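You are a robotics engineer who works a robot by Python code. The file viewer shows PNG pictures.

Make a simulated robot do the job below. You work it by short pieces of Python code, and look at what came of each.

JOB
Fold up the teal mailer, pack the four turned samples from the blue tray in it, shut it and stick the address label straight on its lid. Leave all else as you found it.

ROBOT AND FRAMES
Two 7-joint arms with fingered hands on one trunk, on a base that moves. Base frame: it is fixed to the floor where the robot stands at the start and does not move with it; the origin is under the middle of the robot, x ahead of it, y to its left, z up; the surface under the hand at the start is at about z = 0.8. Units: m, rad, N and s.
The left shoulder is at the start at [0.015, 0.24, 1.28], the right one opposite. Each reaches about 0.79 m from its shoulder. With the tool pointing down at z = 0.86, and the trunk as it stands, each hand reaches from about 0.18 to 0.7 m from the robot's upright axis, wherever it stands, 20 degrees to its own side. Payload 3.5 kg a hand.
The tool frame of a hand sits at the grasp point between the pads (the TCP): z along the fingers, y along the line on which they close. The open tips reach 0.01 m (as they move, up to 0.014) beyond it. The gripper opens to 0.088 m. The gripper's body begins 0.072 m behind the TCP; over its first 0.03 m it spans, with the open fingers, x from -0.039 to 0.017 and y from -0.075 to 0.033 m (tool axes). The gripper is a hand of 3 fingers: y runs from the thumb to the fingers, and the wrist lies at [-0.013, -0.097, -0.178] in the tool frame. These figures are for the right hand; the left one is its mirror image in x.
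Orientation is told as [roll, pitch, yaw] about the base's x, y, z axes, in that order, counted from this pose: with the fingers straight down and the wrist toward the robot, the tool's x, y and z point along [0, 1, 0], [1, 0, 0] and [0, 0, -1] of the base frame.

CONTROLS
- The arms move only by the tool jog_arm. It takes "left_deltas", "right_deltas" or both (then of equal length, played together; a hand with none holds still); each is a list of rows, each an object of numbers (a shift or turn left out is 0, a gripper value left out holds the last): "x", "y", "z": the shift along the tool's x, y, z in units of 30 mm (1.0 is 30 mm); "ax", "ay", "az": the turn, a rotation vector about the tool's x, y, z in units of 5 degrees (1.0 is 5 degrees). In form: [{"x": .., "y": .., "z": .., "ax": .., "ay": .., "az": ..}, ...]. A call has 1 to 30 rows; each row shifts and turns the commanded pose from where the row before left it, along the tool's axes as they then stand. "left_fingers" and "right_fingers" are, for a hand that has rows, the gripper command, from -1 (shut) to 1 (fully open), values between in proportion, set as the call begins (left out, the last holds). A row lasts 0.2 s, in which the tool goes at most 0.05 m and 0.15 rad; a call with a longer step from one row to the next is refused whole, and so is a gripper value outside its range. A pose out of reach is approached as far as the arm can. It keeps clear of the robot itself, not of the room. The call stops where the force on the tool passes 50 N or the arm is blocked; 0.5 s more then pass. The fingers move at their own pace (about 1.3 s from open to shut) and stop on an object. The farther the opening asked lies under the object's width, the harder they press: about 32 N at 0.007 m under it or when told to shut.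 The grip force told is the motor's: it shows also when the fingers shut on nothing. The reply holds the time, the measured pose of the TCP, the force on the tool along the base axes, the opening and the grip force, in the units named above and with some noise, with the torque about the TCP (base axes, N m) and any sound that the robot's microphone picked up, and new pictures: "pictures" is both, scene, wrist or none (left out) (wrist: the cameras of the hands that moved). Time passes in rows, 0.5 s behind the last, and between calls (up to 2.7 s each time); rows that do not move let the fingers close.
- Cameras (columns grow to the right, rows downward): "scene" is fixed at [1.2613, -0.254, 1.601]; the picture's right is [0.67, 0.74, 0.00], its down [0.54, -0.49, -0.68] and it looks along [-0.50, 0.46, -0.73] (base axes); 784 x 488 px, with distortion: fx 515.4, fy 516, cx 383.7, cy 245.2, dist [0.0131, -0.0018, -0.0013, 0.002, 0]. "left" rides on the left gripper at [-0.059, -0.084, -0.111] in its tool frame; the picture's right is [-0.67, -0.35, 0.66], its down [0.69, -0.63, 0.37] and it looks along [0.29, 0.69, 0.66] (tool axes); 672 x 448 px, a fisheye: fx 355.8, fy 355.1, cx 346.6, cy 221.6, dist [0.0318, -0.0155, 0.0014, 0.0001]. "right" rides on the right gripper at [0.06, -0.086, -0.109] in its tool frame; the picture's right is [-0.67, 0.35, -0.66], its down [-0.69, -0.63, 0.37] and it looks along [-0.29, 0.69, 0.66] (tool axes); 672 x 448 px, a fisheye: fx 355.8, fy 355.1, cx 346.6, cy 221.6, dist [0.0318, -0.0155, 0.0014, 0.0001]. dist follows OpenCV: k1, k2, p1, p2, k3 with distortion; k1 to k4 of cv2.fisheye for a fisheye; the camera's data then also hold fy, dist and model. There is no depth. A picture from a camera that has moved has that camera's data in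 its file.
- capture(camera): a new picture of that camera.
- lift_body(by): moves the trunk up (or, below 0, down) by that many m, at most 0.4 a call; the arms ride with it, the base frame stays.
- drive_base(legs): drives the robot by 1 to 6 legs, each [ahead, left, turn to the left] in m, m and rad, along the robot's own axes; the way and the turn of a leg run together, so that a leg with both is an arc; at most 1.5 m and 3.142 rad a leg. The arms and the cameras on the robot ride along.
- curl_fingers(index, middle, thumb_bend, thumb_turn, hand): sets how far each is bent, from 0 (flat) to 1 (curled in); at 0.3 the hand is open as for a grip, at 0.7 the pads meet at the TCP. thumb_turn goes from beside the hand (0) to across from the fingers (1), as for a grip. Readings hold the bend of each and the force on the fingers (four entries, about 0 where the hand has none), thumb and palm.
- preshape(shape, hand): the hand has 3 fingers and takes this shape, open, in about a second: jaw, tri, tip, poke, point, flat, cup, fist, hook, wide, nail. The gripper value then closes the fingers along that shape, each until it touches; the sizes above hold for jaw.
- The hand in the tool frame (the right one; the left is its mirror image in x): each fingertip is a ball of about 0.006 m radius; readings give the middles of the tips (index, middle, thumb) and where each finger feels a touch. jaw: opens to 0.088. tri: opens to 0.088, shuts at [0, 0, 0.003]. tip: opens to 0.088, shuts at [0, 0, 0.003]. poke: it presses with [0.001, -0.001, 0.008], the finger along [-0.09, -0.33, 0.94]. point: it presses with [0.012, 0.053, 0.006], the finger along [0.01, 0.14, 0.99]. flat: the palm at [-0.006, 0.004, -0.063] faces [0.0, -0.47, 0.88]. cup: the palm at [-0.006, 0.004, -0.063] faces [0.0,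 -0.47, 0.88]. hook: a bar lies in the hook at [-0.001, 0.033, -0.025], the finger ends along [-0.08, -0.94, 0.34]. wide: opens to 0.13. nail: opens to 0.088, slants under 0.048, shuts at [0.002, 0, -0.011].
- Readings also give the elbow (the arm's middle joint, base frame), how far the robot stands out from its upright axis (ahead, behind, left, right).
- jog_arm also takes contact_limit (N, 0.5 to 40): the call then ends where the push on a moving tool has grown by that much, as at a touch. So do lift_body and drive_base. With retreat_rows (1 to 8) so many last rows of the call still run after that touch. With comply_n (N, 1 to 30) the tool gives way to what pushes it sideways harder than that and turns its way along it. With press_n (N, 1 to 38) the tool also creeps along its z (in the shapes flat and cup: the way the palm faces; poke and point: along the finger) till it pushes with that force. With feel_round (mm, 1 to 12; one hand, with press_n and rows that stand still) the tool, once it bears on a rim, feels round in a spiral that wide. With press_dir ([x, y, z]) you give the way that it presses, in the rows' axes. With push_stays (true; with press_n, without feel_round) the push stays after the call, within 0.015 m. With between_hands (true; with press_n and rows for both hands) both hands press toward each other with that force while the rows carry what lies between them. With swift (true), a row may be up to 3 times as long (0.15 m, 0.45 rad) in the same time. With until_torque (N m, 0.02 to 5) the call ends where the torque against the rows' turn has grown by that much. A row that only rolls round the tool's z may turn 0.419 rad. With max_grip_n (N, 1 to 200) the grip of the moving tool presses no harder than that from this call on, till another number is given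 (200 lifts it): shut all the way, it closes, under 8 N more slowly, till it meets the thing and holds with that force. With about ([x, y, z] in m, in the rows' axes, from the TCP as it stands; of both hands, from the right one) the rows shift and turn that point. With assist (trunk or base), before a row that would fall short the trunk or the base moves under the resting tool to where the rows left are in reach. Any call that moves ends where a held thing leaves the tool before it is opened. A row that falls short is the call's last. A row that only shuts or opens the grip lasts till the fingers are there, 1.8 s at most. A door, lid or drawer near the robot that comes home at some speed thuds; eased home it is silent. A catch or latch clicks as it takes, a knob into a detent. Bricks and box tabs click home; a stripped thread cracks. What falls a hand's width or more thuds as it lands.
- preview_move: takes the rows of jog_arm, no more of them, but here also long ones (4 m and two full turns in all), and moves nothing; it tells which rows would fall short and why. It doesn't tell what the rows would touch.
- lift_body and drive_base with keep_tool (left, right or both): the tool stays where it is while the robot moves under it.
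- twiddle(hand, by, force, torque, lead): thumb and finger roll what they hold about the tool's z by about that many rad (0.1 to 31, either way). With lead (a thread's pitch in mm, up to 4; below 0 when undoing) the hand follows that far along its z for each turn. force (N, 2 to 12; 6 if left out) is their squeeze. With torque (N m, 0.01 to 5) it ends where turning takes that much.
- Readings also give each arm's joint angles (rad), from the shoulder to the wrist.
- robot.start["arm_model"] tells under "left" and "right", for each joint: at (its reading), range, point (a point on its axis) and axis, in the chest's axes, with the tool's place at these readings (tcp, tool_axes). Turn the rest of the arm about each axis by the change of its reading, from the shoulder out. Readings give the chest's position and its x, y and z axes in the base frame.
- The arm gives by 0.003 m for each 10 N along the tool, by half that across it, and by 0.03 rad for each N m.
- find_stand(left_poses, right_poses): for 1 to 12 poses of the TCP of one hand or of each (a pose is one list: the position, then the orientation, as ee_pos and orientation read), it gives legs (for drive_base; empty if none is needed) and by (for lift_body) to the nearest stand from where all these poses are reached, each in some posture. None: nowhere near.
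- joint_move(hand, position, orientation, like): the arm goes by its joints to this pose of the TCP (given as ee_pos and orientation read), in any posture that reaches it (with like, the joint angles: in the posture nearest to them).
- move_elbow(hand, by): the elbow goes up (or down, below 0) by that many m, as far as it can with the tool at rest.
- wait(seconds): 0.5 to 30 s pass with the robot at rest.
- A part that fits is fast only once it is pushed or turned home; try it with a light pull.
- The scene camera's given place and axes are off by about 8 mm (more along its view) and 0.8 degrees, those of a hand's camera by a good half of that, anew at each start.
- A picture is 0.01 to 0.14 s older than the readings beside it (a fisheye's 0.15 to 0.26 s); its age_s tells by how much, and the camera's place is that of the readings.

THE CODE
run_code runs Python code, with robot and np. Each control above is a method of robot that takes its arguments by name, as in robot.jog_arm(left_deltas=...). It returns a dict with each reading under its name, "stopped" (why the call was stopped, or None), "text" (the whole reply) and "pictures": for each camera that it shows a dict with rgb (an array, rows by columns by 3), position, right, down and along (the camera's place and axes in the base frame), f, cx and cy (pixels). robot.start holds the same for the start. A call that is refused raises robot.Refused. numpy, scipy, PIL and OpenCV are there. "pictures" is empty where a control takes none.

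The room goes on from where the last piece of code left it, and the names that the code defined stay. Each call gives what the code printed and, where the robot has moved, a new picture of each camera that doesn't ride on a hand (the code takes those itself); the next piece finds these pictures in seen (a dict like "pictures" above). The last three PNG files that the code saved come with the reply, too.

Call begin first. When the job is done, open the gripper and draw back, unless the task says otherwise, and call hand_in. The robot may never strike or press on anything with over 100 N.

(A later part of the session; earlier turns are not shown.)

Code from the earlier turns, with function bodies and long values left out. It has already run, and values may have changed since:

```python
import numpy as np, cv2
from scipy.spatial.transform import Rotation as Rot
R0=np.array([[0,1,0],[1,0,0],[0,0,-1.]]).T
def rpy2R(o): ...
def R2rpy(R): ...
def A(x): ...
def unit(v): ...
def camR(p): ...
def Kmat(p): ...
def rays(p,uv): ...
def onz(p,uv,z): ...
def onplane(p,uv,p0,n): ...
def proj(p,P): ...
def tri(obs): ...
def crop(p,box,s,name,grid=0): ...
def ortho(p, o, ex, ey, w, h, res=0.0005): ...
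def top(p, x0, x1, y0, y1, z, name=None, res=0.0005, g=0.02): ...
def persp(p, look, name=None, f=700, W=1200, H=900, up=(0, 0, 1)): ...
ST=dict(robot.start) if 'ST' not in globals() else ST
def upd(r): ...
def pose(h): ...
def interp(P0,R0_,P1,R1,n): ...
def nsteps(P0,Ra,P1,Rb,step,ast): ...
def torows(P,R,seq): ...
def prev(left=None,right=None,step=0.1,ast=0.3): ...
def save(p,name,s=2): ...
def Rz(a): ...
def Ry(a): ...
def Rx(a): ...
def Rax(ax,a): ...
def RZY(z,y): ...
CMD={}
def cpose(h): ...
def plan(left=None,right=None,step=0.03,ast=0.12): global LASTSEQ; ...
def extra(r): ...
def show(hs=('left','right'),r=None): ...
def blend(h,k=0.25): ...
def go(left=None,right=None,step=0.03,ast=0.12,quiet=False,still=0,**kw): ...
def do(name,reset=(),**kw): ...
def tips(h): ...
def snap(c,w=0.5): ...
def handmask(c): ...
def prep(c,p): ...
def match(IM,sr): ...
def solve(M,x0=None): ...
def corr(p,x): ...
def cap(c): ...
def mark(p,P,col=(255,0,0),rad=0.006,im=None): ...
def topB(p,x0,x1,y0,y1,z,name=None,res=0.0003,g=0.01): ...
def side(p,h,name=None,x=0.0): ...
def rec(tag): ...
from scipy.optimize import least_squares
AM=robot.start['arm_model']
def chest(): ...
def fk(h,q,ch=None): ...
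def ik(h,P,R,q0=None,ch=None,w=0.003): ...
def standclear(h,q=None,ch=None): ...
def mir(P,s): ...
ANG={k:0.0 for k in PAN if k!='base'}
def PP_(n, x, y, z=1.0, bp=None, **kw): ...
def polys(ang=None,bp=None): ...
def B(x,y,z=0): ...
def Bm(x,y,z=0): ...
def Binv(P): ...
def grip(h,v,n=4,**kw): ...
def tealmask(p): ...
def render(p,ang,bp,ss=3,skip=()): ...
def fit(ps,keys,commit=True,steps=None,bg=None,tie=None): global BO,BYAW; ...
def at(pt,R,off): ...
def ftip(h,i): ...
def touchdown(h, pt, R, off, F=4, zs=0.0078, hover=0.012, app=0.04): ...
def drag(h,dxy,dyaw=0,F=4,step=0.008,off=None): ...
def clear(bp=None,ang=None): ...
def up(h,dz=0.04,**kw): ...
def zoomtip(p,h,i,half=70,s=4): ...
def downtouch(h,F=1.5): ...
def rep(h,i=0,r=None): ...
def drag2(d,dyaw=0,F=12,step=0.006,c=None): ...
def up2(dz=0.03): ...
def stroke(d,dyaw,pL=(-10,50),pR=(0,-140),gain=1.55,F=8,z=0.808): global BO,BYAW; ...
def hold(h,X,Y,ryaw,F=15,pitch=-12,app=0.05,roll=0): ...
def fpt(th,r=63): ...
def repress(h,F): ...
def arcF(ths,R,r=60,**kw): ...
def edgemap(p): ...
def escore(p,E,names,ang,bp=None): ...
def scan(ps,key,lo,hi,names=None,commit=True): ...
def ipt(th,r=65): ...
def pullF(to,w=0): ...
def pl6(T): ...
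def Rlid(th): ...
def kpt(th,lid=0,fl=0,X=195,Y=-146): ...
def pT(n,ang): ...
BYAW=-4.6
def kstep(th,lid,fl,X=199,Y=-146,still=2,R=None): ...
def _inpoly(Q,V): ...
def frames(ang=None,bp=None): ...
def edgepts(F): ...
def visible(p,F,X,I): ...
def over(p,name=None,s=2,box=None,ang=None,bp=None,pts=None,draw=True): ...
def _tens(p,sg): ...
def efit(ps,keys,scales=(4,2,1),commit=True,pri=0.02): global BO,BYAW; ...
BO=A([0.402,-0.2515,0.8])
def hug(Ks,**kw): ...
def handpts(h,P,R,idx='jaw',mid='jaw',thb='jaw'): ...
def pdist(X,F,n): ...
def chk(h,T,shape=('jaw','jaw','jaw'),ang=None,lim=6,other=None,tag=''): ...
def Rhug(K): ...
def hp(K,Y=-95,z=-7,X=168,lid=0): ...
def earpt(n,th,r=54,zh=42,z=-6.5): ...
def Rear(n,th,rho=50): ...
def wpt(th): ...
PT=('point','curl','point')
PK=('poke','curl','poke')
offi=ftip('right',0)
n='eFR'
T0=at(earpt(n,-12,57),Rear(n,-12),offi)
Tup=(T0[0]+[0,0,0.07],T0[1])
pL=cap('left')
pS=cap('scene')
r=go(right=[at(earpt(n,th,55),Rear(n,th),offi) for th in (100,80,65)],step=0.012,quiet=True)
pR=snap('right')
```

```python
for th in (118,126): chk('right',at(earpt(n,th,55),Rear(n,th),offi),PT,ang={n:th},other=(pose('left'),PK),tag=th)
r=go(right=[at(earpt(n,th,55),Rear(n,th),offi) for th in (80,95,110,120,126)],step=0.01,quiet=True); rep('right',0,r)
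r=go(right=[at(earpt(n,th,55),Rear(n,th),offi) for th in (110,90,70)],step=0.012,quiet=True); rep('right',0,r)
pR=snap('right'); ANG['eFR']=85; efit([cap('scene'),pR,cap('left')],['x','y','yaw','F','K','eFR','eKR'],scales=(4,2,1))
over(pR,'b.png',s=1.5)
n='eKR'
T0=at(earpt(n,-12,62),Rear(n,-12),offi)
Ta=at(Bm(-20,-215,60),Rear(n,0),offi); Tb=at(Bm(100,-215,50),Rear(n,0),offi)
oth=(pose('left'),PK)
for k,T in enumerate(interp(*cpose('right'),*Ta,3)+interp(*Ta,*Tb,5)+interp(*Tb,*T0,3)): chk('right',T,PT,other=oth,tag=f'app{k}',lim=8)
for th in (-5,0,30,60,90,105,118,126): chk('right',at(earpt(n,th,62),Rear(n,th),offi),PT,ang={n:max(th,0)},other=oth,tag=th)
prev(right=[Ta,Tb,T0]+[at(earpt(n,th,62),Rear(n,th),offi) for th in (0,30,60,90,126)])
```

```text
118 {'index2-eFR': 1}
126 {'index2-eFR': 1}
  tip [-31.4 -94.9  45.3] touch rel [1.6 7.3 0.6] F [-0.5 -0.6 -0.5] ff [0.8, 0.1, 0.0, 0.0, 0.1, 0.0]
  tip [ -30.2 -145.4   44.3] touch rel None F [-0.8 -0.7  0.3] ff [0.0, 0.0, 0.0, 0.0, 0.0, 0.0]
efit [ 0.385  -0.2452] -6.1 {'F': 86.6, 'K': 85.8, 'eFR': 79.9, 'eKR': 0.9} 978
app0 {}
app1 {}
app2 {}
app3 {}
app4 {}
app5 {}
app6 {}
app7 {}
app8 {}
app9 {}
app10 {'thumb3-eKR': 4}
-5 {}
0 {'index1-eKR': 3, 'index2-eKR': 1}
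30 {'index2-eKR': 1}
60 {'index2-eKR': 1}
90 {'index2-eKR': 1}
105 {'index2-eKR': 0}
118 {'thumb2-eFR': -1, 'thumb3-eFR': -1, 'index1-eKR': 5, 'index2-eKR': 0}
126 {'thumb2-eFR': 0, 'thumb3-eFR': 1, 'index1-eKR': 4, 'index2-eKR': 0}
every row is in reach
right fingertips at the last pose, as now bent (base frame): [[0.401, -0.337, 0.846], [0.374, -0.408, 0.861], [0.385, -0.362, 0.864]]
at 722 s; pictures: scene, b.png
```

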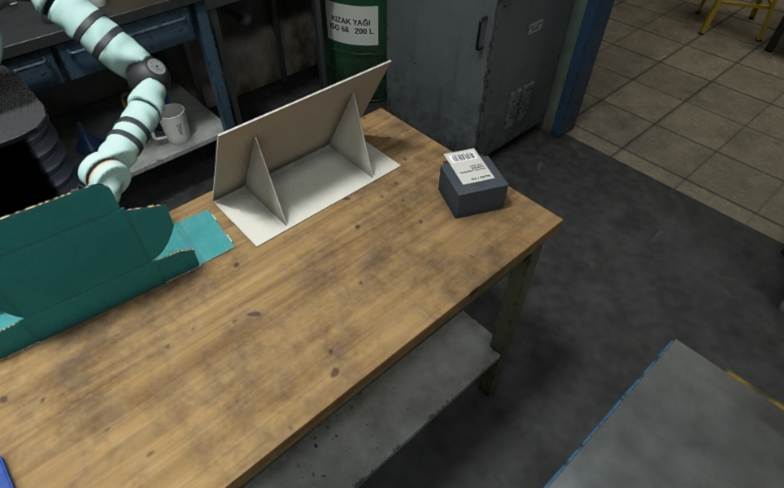

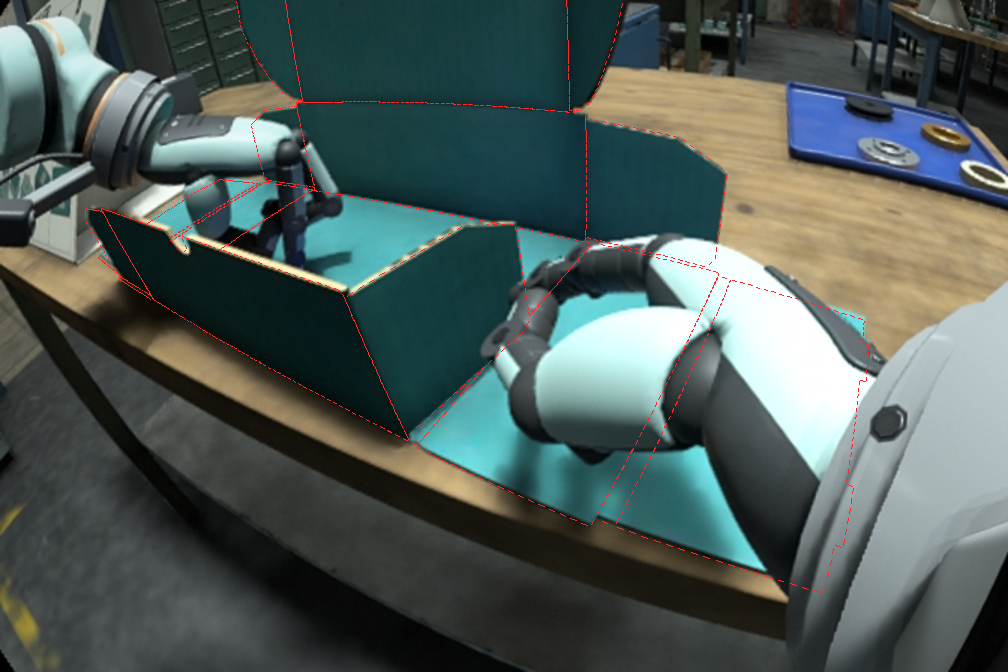

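```python
r=go(right=[Ta,Tb,T0],step=0.02)
for ths in ((0,10,20),(30,40,50),(60,70,80),(90,100)):
    r=go(right=[at(earpt(n,th,62),Rear(n,th),offi) for th in ths],step=0.01,quiet=True); print(ths[-1],end=''); rep('right',0,r)
    if r['stopped'] or r['short']: break
pR=snap('right'); ANG[n]=98; efit([cap('scene'),pR,cap('left')],['x','y','yaw','F','K','eFR','eKR'],scales=(4,2,1))
over(pR,'b.png',s=1.5)
```

```text
right p [0.4161, -0.453, 0.8308] o [50.  -0.1 13.8] F [0.3, 0.1, -0.3] T [-0.01, -0.02, 0.01] op 0.0805 gf 0.0 ff [0.0, 0.0, 0.0, 0.0, 0.1, 0.0] elb [0.1822, -0.6746, 1.1536]
20  tip [  67.2 -179.4   42.6] touch rel [-5.6  1.   1.2] F [ 0.7 -0.6 -0.3] ff [0.9, 0.0, 0.1, 0.0, 0.0, 0.1]
50  tip [  38.1 -163.5   46.1] touch rel [-2.1  3.9 -1.1] F [ 1.6 -0.4 -1.1] ff [0.9, 0.1, 0.0, 0.0, 0.0, 0.1]
80  tip [  19.3 -137.3   45.9] touch rel [1.6 7.2 0.2] F [ 0.6 -0.2  0. ] ff [0.7, 0.1, 0.0, 0.0, 0.0, 0.0]
100  tip [  17.3 -115.5   47.6] touch rel [0.8 6.3 0.5] F [1.  0.6 0.1] ff [0.6, 0.0, 0.0, 0.0, 0.0, 0.0]
efit [ 0.385  -0.2442] -6.5 {'F': 88.8, 'K': 87.9, 'eFR': 81.4, 'eKR': 102.3} 938
at 731 s; pictures: scene, b.png
```

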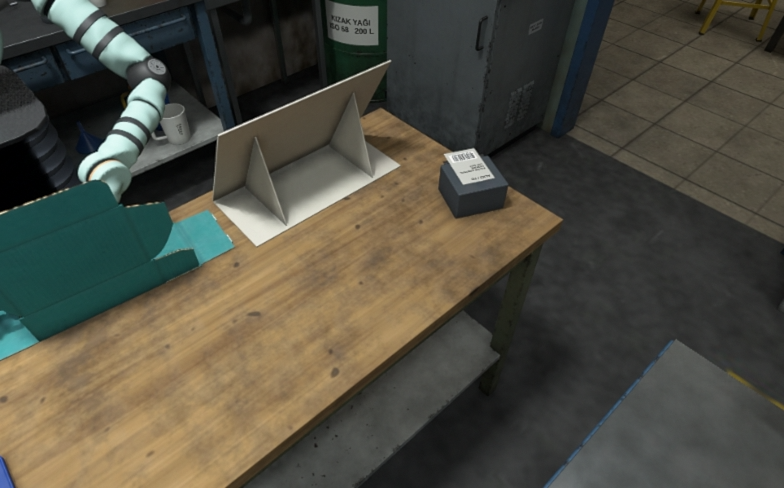

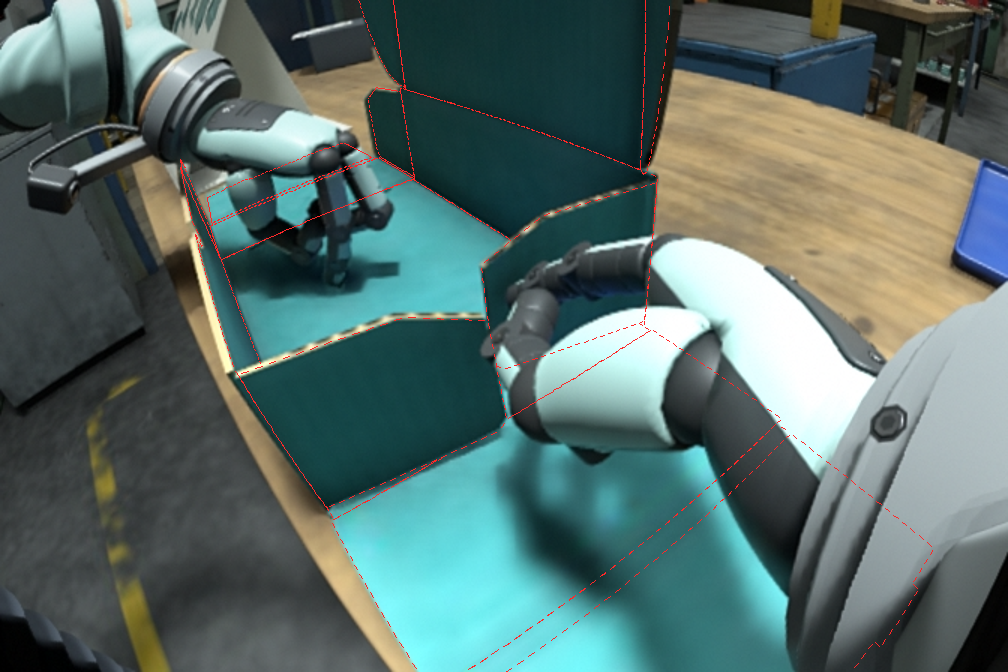

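```python
def Rk(th): return Rz(BYAW+np.interp(th,[100,126],[33,22]))@Rx(50)@R0
for th in (110,118,126): chk('right',at(earpt(n,th,60),Rk(th),offi),PT,ang={n:th},other=(pose('left'),PK),tag=th)
r=go(right=[at(earpt(n,th,60),Rk(th),offi) for th in (110,118,126)],step=0.008,quiet=True); rep('right',0,r)
pR=snap('right'); ANG[n]=122; efit([cap('scene'),pR,cap('left')],['x','y','yaw','F','K','eFR','eKR'],scales=(3,2,1)); over(pR,'a.png',s=1.5)
r=go(right=[at(earpt(n,th,60),Rk(th),offi) for th in (110,95)]+[at(Bm(20,-170,55),Rk(100),offi)],step=0.012,quiet=True); rep('right',0,r)
pR=snap('right'); ANG[n]=82; efit([cap('scene'),pR,cap('left')],['x','y','yaw','F','K','eFR','eKR'],scales=(4,2,1))
over(pR,'b.png',s=1.5)
```

```text
110 {'thumb2-eFR': 5, 'thumb3-eFR': 1, 'index2-eKR': 0}
118 {'thumb2-eFR': -5, 'thumb3-eFR': -5, 'index2-eKR': 0}
126 {'middle1-eFR': 1, 'middle2-eFR': 4, 'thumb2-eFR': -6, 'thumb3-eFR': -2, 'index2-eKR': 0}
  tip [ 25.7 -88.4  44.8] touch rel [1.  6.3 0.9] F [-0.6 -0.3  1.8] ff [0.7, 0.0, 0.0, 0.1, 0.2, 0.0]
efit [ 0.3862 -0.2444] -6.6 {'F': 88.6, 'K': 84.8, 'eFR': 94.5, 'eKR': 127.0} 983
  tip [  20.4 -173.1   55. ] touch rel None F [-0.4  0.9 -0.5] ff [0.0, 0.0, 0.0, 0.0, 0.0, 0.0]
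efit [ 0.3853 -0.2449] -6.4 {'F': 88.6, 'K': 82.6, 'eFR': 81.9, 'eKR': 82.6} 1060
at 736 s; pictures: scene, a.png, b.png
```

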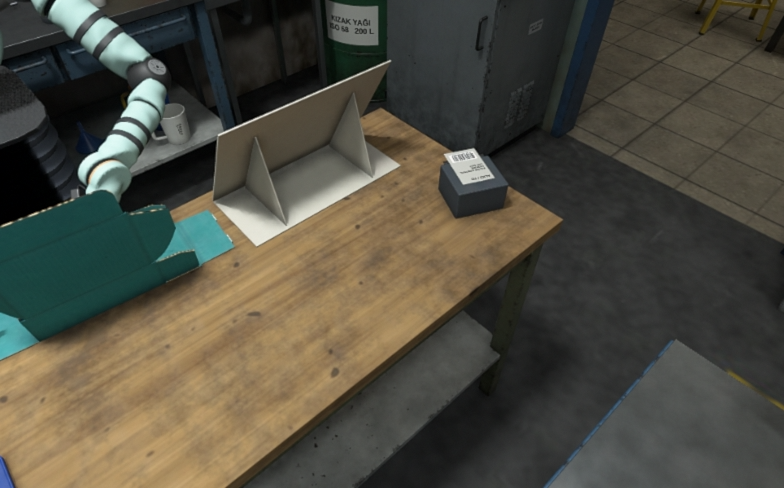

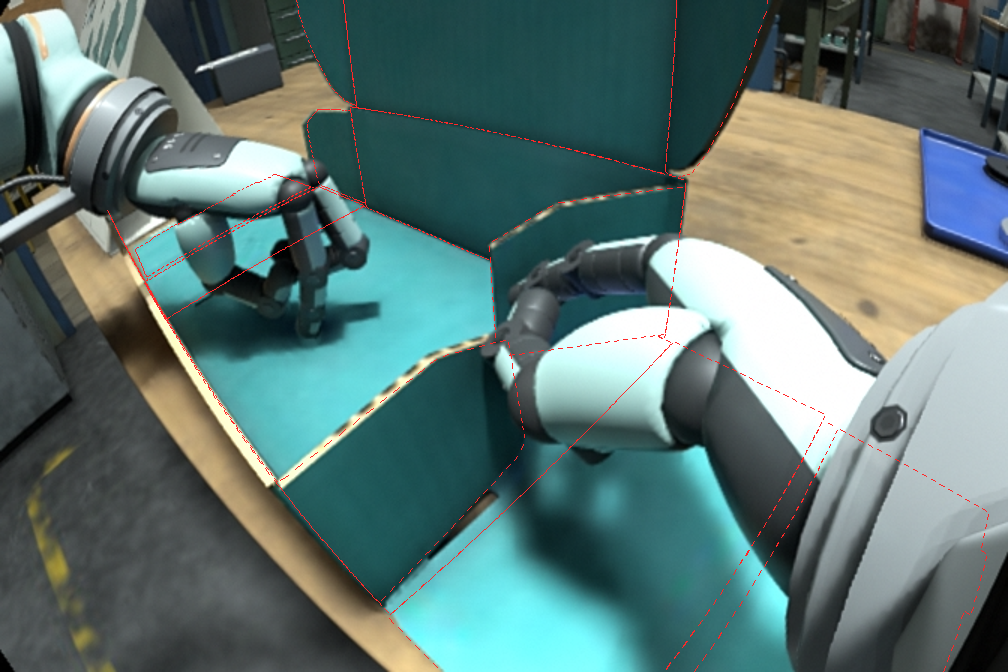

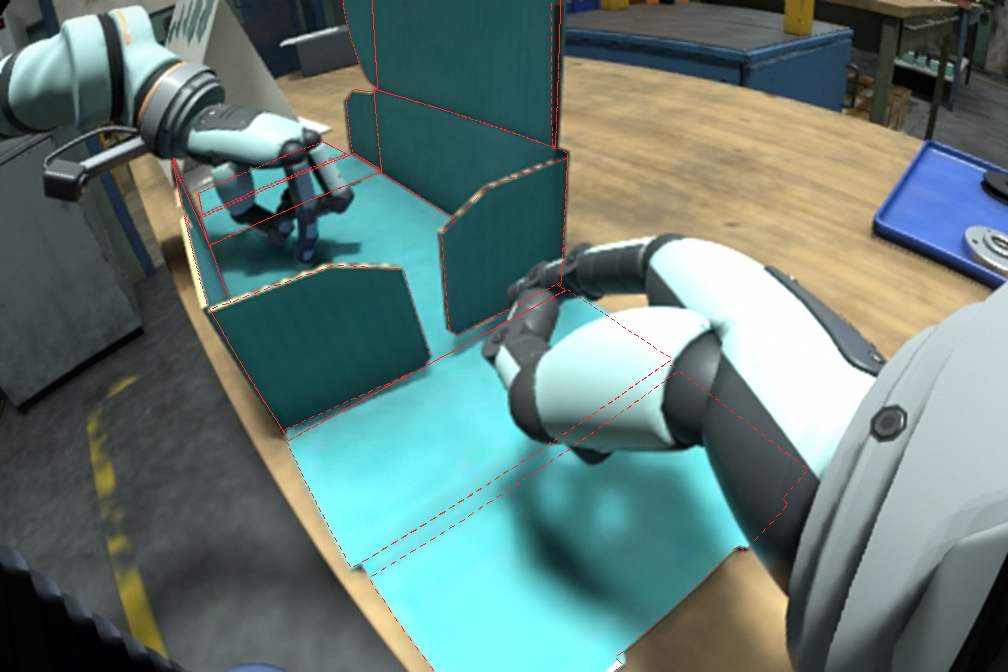

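```python
r=go(right=at(Bm(-20,-200,130),Rk(100),offi),step=0.02)
RK=[k for k in ST if k.startswith('robot')][0]; print(RK,ST[RK],ST['chest position'],ST['chest axes'],ST.get('trunk travel'))
print(AM['left']['range']); print(ST['left_joint angles'],ST['right_joint angles'])
src='''
def chest_at(x,y,hd,dz=0):
    bx,by,bh=ST[RK]; c,C=chest(); Q=Rz(hd-np.degrees(bh)); return A([x,y,dz])+Q@(c-[bx,by,0]),Q@C
def ikm(h,P,R,q0,ch=None):
    lo,hi=A(AM[h]['range']).T; mid=(lo+hi)/2; hw=(hi-lo)/2
    def f(q):
        p,Q,_=fk(h,q,ch); return np.r_[p-P,0.2*Rot.from_matrix(Q.T@R).as_rotvec(),0.002*(q-q0),0.004*((q-mid)/hw)**5]
    s=least_squares(f,np.clip(q0,lo+.03,hi-.03),bounds=(lo+.02,hi-.02),max_nfev=25); e=f(s.x); m=np.minimum(s.x-lo,hi-s.x)
    return s.x,np.linalg.norm(e[:6]),m.min(),int(m.argmin())+1
def feas(h,Ts,ch=None,q0=None):
    q=A(ST[h+'_joint angles'] if q0 is None else q0); out=[]
    for P,R in Ts:
        q,e,m,j=ikm(h,P,R,q,ch); out.append(f'{e*1000:.0f}/{m:.2f}j{j}'+(f'/s{standclear(h,q,ch)*100:.0f}' if h=='left' else ''))
    return ' '.join(out)
def Rroll(s,tilt): return Rz(BYAW-s*90)@Ry(-tilt)@R0
def UZ(s,u,Z,X=0): return Bm(X,s*u,Z)
'''
open('/workdir/runs/start0/lib11.py','w').write(src); exec(src)
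import time; t0=time.time()
sv=(BO.copy(),BYAW)
offl=offi*A([-1,1,1])
for (bx,by,byaw),(rx,ry,rh) in [((0.385,-0.36,20),(-0.11,-0.28,0)),((0.385,-0.33,35),(-0.11,-0.28,0)),((0.40,-0.33,45),(-0.13,-0.28,0)),((0.385,-0.33,35),(-0.13,-0.20,-15))]:
    BO=A([bx,by,0.8]); BYAW=byaw; ch=chest_at(rx,ry,rh); print('---',bx,by,byaw,rx,ry,rh)
    print('eF',feas('left',[at(earpt('eFL',th,57),Rear('eFL',th),offl) for th in (-12,60,126)],ch))
    print('eK',feas('left',[at(earpt('eKL',th,57),Rear('eKL',th),offl) for th in (-12,60,126)],ch))
    print('lift',feas('left',[at(PP_('iL',-50,258,-6,oL=a),Rz(-10)@Rx(-80)@R0,offl) for a in (-5,45,90)],ch))
    print('roll',feas('left',[(UZ(1,u,Z),Rroll(1,t)) for u,Z,t in ((223,80,45),(102,88,45),(95,60,20),(100,35,0),(117,30,0))],ch))
    print('hold',feas('right',[(Bm(0,-50,10),Rz(BYAW+15)@Ry(-12)@R0)],ch))
BO,BYAW=sv; print(time.time()-t0)
```

```text
right p [0.2983, -0.4743, 0.9214] o [49.9 -0.2 26.5] F [0.1, 0.3, -0.7] T [-0.01, -0.04, -0.04] op 0.0002 gf 0.0 ff [0.0, 0.0, 0.1, 0.0, 0.1, 0.1] elb [0.1346, -0.7466, 1.2546]
robot x, y, heading [-0.1132, -0.2842, -0.003] [-0.1239, -0.2854, 1.2241] [[0.9979, -0.0016, -0.065], [0.0017, 1.0, 0.0012], [0.065, -0.0013, 0.9979]] None
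[[-1.15192, 2.96706], [-0.40143, 2.56563], [-2.56563, 2.56563], [0.03491, 2.51327], [-2.86234, 2.86234], [-2.86234, 2.86234], [-3.00197, 3.00197]]
[0.627, 0.583, -0.909, 1.545, 0.956, -0.695, 0.213] [1.456, 1.225, -2.164, 1.756, 0.49, 0.593, 1.531]
--- 0.385 -0.36 20 -0.11 -0.28 0
eF 0/0.32j2/s28 0/0.47j4/s21 0/0.73j4/s17
eK 0/0.92j4/s7 0/0.77j4/s12 0/0.92j4/s12
lift 0/1.04j3/s11 0/0.66j4/s14 0/0.56j4/s19
roll 0/0.72j5/s9 0/0.62j2/s12 0/0.66j2/s16 0/0.66j2/s18 0/0.70j2/s17
hold 0/0.88j3
--- 0.385 -0.33 35 -0.11 -0.28 0
eF 0/0.36j2/s32 0/0.43j4/s24 0/0.57j4/s22
eK 0/0.64j4/s9 0/0.54j4/s15 0/0.69j4/s17
lift 0/1.03j4/s16 0/0.55j4/s18 0/0.49j4/s20
roll 0/0.55j4/s16 0/0.72j4/s16 0/0.69j4/s18 0/0.80j4/s18 0/0.75j4/s18
hold 0/0.79j3
--- 0.4 -0.33 45 -0.13 -0.28 0
eF 0/0.17j7/s35 0/0.54j2/s27 0/0.62j4/s24
eK 0/0.51j2/s12 0/0.53j4/s18 0/0.59j2/s19
lift 0/1.01j4/s19 0/0.56j4/s20 0/0.56j4/s21
roll 0/0.48j4/s20 0/0.72j4/s20 0/0.73j4/s21 0/0.76j2/s21 0/0.80j2/s21
hold 0/0.63j3
--- 0.385 -0.33 35 -0.13 -0.2 -15
eF 0/0.17j7/s32 0/0.49j4/s24 0/0.55j4/s22
eK 0/0.53j2/s9 0/0.47j4/s15 0/0.61j2/s17
lift 0/0.92j4/s16 0/0.46j4/s18 0/0.42j4/s20
roll 0/0.44j4/s16 0/0.65j4/s16 0/0.65j4/s18 0/0.76j4/s17 0/0.72j4/s17
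hold 0/0.59j3
8.899985551834106
at 737 s; pictures: scene
```

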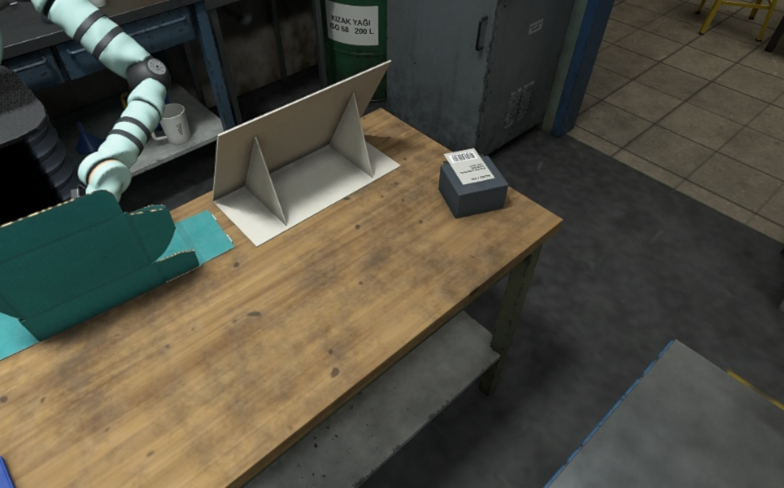

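```python
repress('left',2); CMD['left']=pose('left'); up('left',0.10,step=0.02,quiet=True)
r=go(left=(A([0.27,-0.08,0.97]),Rz(-35)@Ry(-15)@R0),step=0.025); print(standclear('left'))
do('preshape',shape='jaw',hand='right'); grip('right',-0.1,5)
Rp=Rz(BYAW)@Ry(-8)@R0
Tp=(PP_('F',-77.5-52,-45,1),Rp); Tpu=(Tp[0]+[0,0,0.06],Rp)
for k,T in enumerate(interp(*cpose('right'),*Tpu,5)+[Tp]): chk('right',T,tag=k)
r=go(right=Tpu,step=0.02)
pR=snap('right'); pL=cap('left'); efit([cap('scene'),pR,pL],['x','y','yaw','F','K','eFR','eKR'],scales=(3,2,1))
over(pR,'b.png',s=1.5,pts=tips('right')); over(pL,'a.png',s=1.5); print(ST['right_fingertips'])
```

```text
tip [-17.2  15.9  10.7] touch rel [-0.5 -3.  -7.3] F [-0.7 -0.7  2. ] ff [1.5, 0.1, 0.0, 0.1, 0.0, 0.1]
   [-0.0025, -0.0047, -0.0005]
left p [0.2719, -0.0809, 0.9675] o [ -0.2 -14.8 -35.1] F [-0.1, 0.1, 0.3] T [0.0, 0.01, 0.0] op 0.0005 gf 0.0 ff [0.0, 0.0, 0.1, 0.0, 0.0, 0.0] elb [-0.0198, 0.2329, 1.1183]
0.142
0 {}
1 {}
2 {}
3 {}
4 {}
5 {}
right p [0.2994, -0.2799, 0.9131] o [ 0.1 -7.8 -6.1] F [-0.6, 0.0, -0.2] T [0.0, -0.03, 0.0] op 0.0394 gf 0.1 ff [0.1, 0.0, 0.0, 0.0, 0.1, 0.1] elb [0.1979, -0.5684, 1.0964]
efit [ 0.3854 -0.2455] -6.5 {'F': 85.5, 'K': 81.7, 'eFR': 83.3, 'eKR': 84.1} 1507
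[[0.0046, 0.0265, 0.004], [-0.0096, 0.0261, 0.0035], [-0.0007, -0.026, 0.0034]]
at 750 s; pictures: scene, b.png, a.png
```

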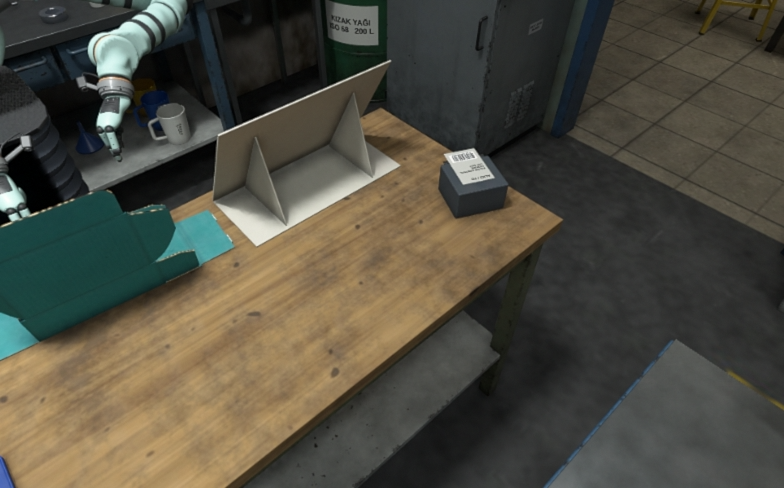

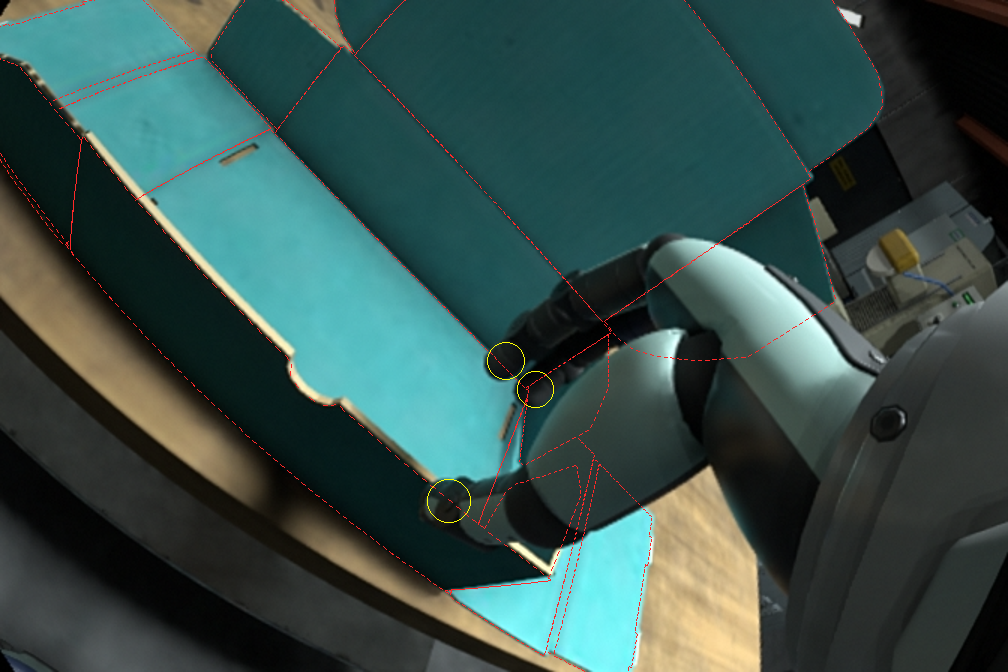

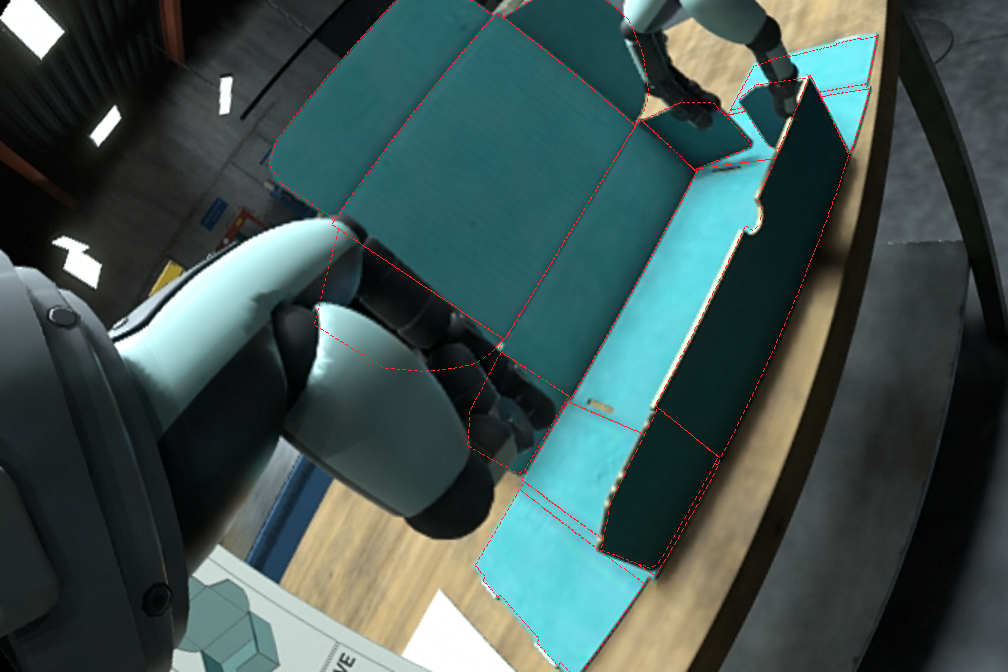

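```python
src='''
def pinchF(h,Y=-28,Z=52,g=14):
    Rp=Rz(BYAW)@Ry(ANG['F']-90)@R0; P=PP_('F',-77.5-Z,Y,1)
    r=go(**{h:[(P+[0,0,0.05],Rp),(P,Rp)]},step=0.015,quiet=True); assert not r['short'] and not r['stopped']
    grip(h,-1,7,max_grip_n=g); show(h)
def slidebox(h,tx,ty,tyaw,n=6,step=0.012,dz=0.0):
    global BO,BYAW
    P,R=cpose(h); o=BO.copy(); t=A([tx,ty,0.8]); T=[]
    for a in np.arange(1,n+1)/n:
        Q=Rz((tyaw-BYAW)*a); T.append((o+(t-o)*a+Q@(P-o)+[0,0,dz],Q@R))
    r=go(**{h:T},step=step,ast=0.04); BO=t; BYAW=float(tyaw); return r
def look(keys,scales=(4,2,1),cams=('scene','left','right'),names=None,s=1.5):
    do('wait',seconds=0.5); ps={c:cap(c) for c in cams}; efit(list(ps.values()),keys,scales=scales); globals()['PS']=ps
    for c in cams:
        if c=='scene': over(ps[c],'s.png',s=3,box=(0,150,300,420))
        else: over(ps[c],c[0]+'.png',s=s,pts=np.r_[tips('left'),tips('right')])
    return ps
'''
open('/workdir/runs/start0/lib12.py','w').write(src); exec(src)
pinchF('right',-30)
r=slidebox('right',0.39,-0.335,29)
ps=look(['x','y','yaw','F','K'],scales=(8,4,2,1))
```

```text
right p [0.2982, -0.2672, 0.8514] o [-0.3 -4.5 -6.5] F [0.2, 0.3, -0.4] T [0.01, 0.0, 0.03] op 0.0005 gf 13.4 ff [6.9, 5.3, 0.0, 0.0, 12.3, 0.0] elb [0.1921, -0.5508, 1.077]
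right p [0.3344, -0.4024, 0.8529] o [-0.2 -4.2 29.1] F [0.4, 0.1, 0.3] T [0.01, 0.02, -0.01] op 0.0005 gf 14.2 ff [7.7, 5.0, 0.0, 0.0, 12.5, 0.0] elb [0.1729, -0.6978, 1.1734]
efit [ 0.3942 -0.3434] 23.6 {'F': 87.6, 'K': 81.0} 1485
at 759 s; pictures: scene, s.png, l.png, r.png
```

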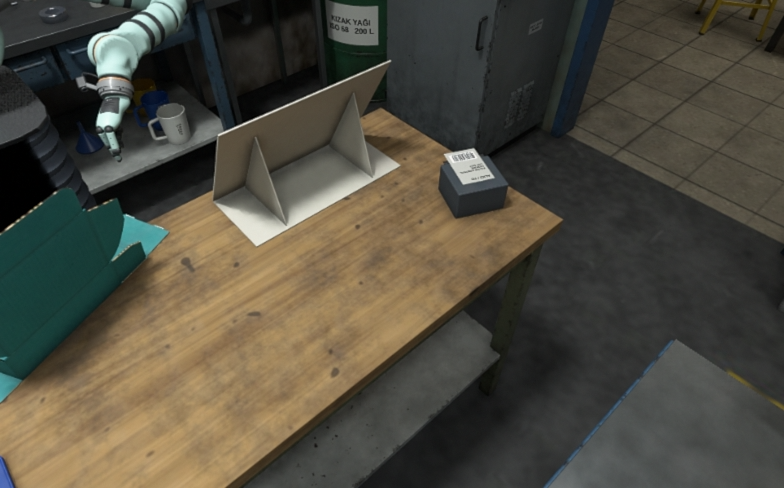

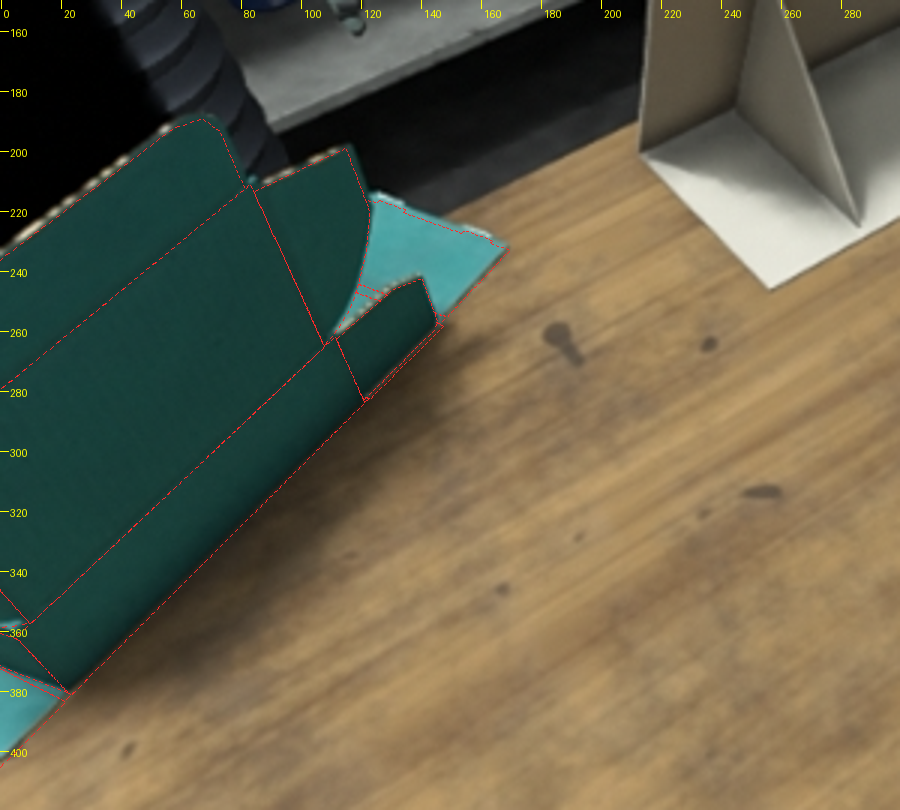

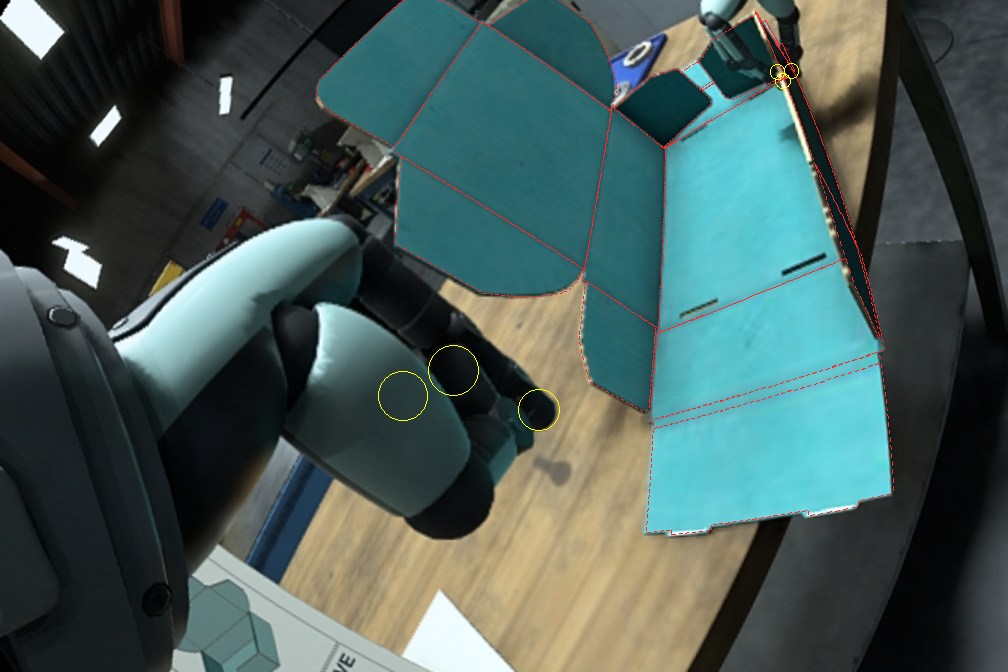

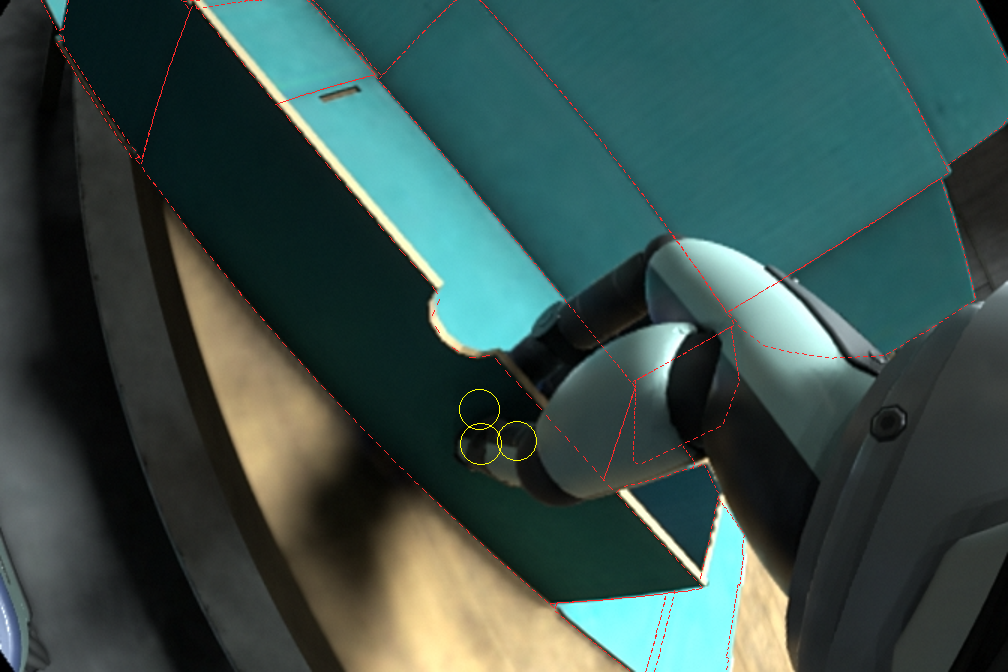

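```python
r=slidebox('right',0.392,-0.34,31,n=2)
grip('right',-0.4,5); up('right',0.07,step=0.02,quiet=True)
do('preshape',shape='poke',hand='right'); do('preshape',shape='point',hand='left'); do('wait',seconds=1.0)
ps=look(['x','y','yaw','F','K'],scales=(4,2,1))
offp=ftip('right',0); offl=ftip('left',0); print(offp,offl)
for X,Y,ry in ((-5,-25,15),(0,-25,30),(0,-20,0)):
    T=at(Bm(X,Y,8),Rz(BYAW+ry)@Ry(-13)@R0,offp); chk('right',T,PK,lim=20,tag=(X,Y,ry)); print(feas('right',[T]))
```

```text
right p [0.3394, -0.4048, 0.8534] o [-0.1 -4.4 36.5] F [0.9, 0.3, 0.8] T [0.02, -0.02, -0.07] op 0.0006 gf 14.0 ff [9.8, 3.8, 0.0, 0.0, 13.5, 0.1] elb [0.1715, -0.7042, 1.1877]
efit [ 0.3927 -0.3393] 29.2 {'F': 89.3, 'K': 81.8} 1702
[ 0.0027 -0.0006  0.0029] [-0.0114  0.0505  0.0018]
(-5, -25, 15) {'index1-base': 15, 'index2-base': 0, 'flange-F': 12, 'palmA-F': 18, 'thumb1-F': 17, 'thumb2-F': 17, 'index1-table': 17, 'index2-table': 2}
0/0.95j3
(0, -25, 30) {'index1-base': 15, 'index2-base': 0, 'flange-F': 5, 'index1-table': 17, 'index2-table': 2}
0/0.73j3
(0, -20, 0) {'index1-base': 15, 'index2-base': 0, 'flange-F': 13, 'palmA-F': 20, 'palmB-F': 20, 'index1-table': 17, 'index2-table': 2}
0/0.95j4
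at 769 s; pictures: scene, s.png, l.png, r.png
```

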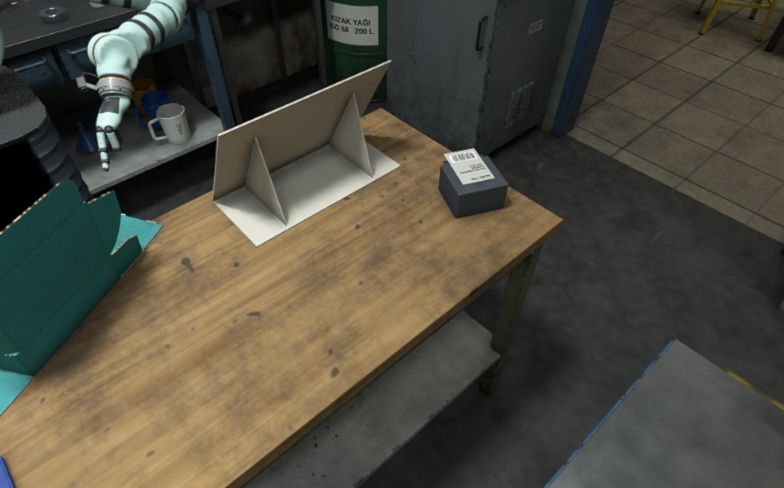

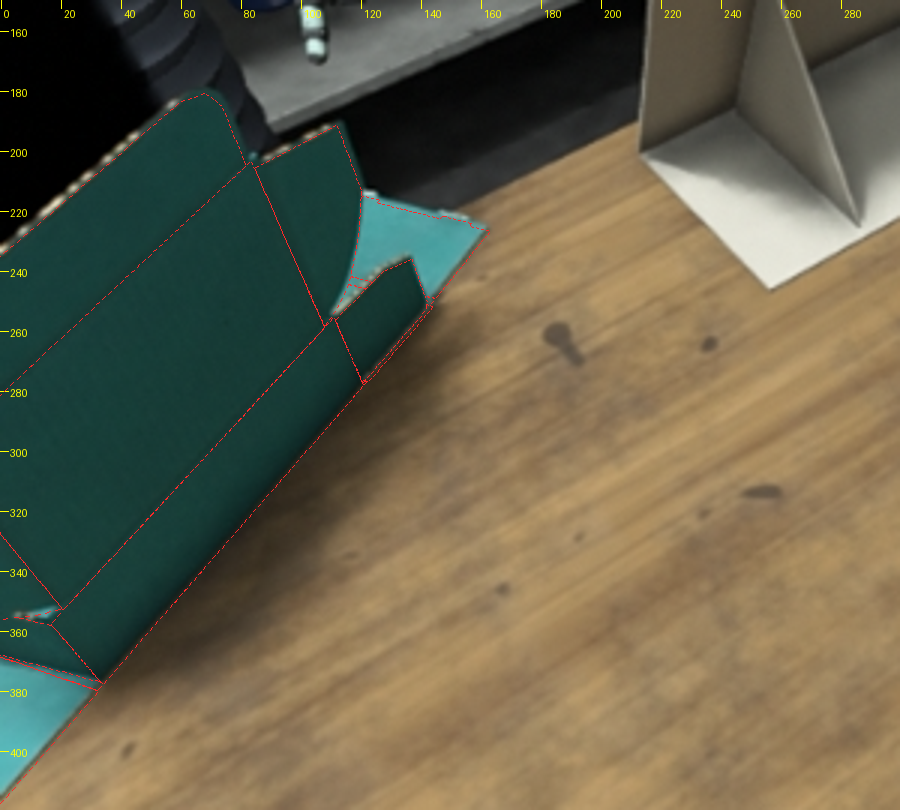

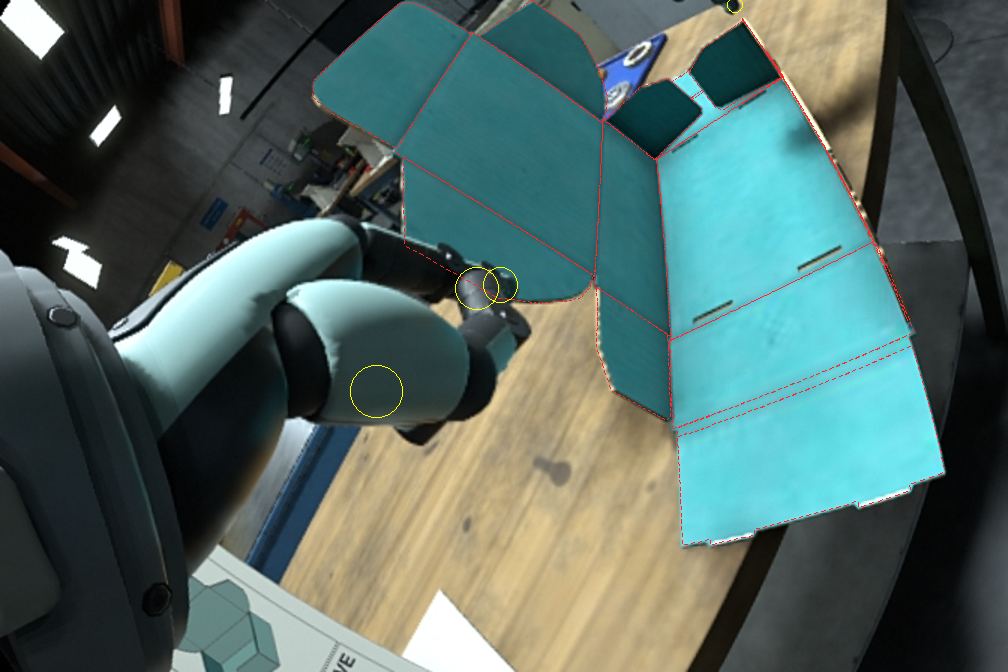

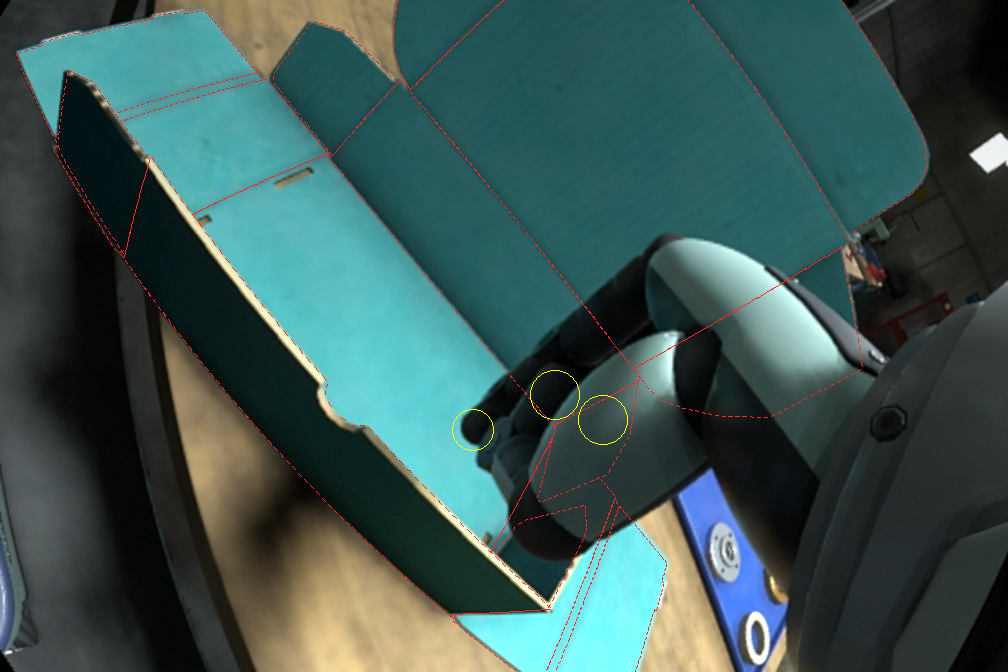

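```python
r=hold('right',8,-35,5,F=20,pitch=-12,app=0.09)
n='eFL'; offl=ftip('left',0)
T0=at(earpt(n,-14,57),Rear(n,-12),offl); Tup=(T0[0]+[0,0,0.08],T0[1]); oth=(pose('right'),PK)
for k,T in enumerate(interp(*cpose('left'),*Tup,4)+interp(*Tup,*T0,3)): chk('left',T,PT,other=oth,tag=f'app{k}',lim=8)
for th in (0,30,60,90,105,127): chk('left',at(earpt(n,th,57),Rear(n,th),offl),PT,ang={n:max(th,0)},other=oth,tag=th)
prev(left=[Tup,T0]+[at(earpt(n,th,57),Rear(n,th),offl) for th in (0,30,60,90,127)])
```

```text
>> stopped in row 5 (right hand): the force on the tool changed by as much as was asked; the commanded pose now lies on the row's line, as far along as the tool got
right p [0.4185, -0.3685, 0.8116] o [  0.2 -12.4  34.1] F [-1.5, -1.3, 18.3] T [0.08, -0.05, -0.02] op 0.0 gf 0.2 ff [18.2, 0.1, 0.0, 0.0, 0.1, 0.0] elb [0.1809, -0.6534, 1.1201]
  tip [  8.1 -36.8   9.7] touch rel [ 4.6  2.8 -6. ] F [-1.9 -0.4 18.3] ff [18.2, 0.1, 0.0, 0.0, 0.1, 0.0]
app0 {}
app1 {}
app2 {}
app3 {}
app4 {}
app5 {}
app6 {}
0 {'index1-eFL': 2, 'index2-eFL': -2}
30 {'index1-eFL': 5, 'index2-eFL': -1}
60 {'index2-eFL': -1}
90 {'index2-eFL': 0}
105 {'index2-eFL': 1}
127 {'index2-eFL': 1}
left hand would fall short: row 6 (row 6: the arm would meet the robot's body; short by 0.034 m and 0.262 rad; another posture of the arm reaches the last pose; with assist the robot looks for a place from which the rows are in reach)
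left fingertips at the last pose, as now bent (base frame): [[0.324, -0.276, 0.842], [0.274, -0.22, 0.86], [0.302, -0.257, 0.861]]
at 774 s; pictures: scene
```

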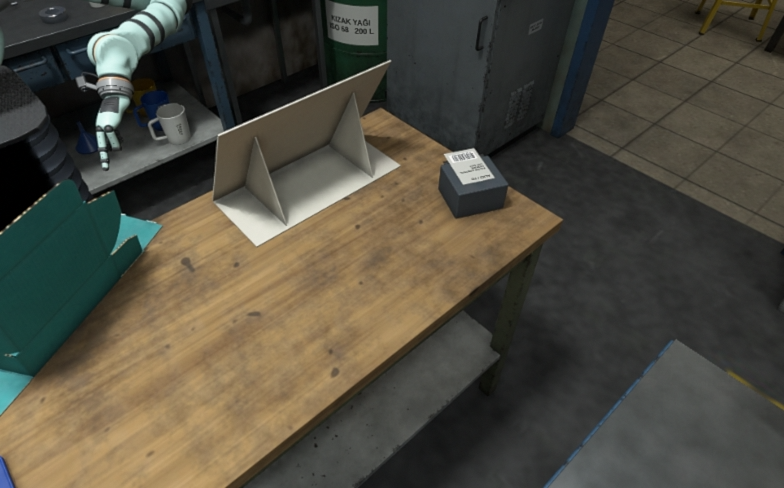

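```python
def RearL(th): return Rz(BYAW-np.interp(th,[0,60,115],[2,12,35]))@Rx(-50)@R0
T0=at(earpt(n,-16,60),RearL(-12),offl); Tup=(T0[0]+[0,0,0.07],T0[1])
for k,T in enumerate(interp(*cpose('left'),*Tup,4)+interp(*Tup,*T0,3)): chk('left',T,PT,other=oth,tag=f'app{k}',lim=6)
r=prev(left=[Tup,T0]+[at(earpt(n,th,57),RearL(th),offl) for th in (0,30,60,90,127)])
if 'every row' in r['text']:
    r=go(left=[Tup,T0],step=0.02)
    for ths in ((0,10,20),(30,40,50),(60,70,80),(90,100)):
        r=go(left=[at(earpt(n,th,57),RearL(th),offl) for th in ths],step=0.01,quiet=True); print(ths[-1],end=''); rep('left',0,r)
        if r['stopped'] or r['short']: break
    ANG[n]=98; ps=look(['x','y','yaw','F','K',n])
```

```text
app0 {}
app1 {}
app2 {}
app3 {}
app4 {}
app5 {}
app6 {}
every row is in reach
left fingertips at the last pose, as now bent (base frame): [[0.324, -0.275, 0.842], [0.274, -0.219, 0.86], [0.302, -0.257, 0.861]]
left p [0.17, -0.2536, 0.8349] o [-50.    0.2  27.1] F [-0.2, 0.4, 0.0] T [-0.02, 0.0, 0.02] op 0.0005 gf 0.0 ff [0.0, 0.1, 0.0, 0.0, 0.0, 0.0] elb [-0.2118, -0.0, 0.953]
20  tip [-62.3 175.1  44.8] touch rel [ 7.   3.5 -1.1] F [-1.7 -0.1  0.1] ff [0.7, 0.1, 0.1, 0.1, 0.0, 0.1]
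50  tip [-36.1 161.9  43.1] touch rel [ 3.7 -7.2 -0.3] F [-1.   0.6  0. ] ff [1.1, 0.1, 0.0, 0.0, 0.0, 0.1]
80  tip [-20.3 136.   43.1] touch rel [ 1.4 -6.6  0.1] F [-1.   1.  -0.8] ff [0.9, 0.0, 0.0, 0.1, 0.1, 0.1]
100  tip [-17.5 116.7  44. ] touch rel [-0.4 -7.9 -0.6] F [ 0.9  1.1 -0.6] ff [0.7, 0.0, 0.0, 0.0, 0.1, 0.1]
efit [ 0.3972 -0.3367] 28.1 {'F': 89.3, 'K': 81.8, 'eFL': 100.6} 994
at 785 s; pictures: scene, s.png, l.png, r.png
```

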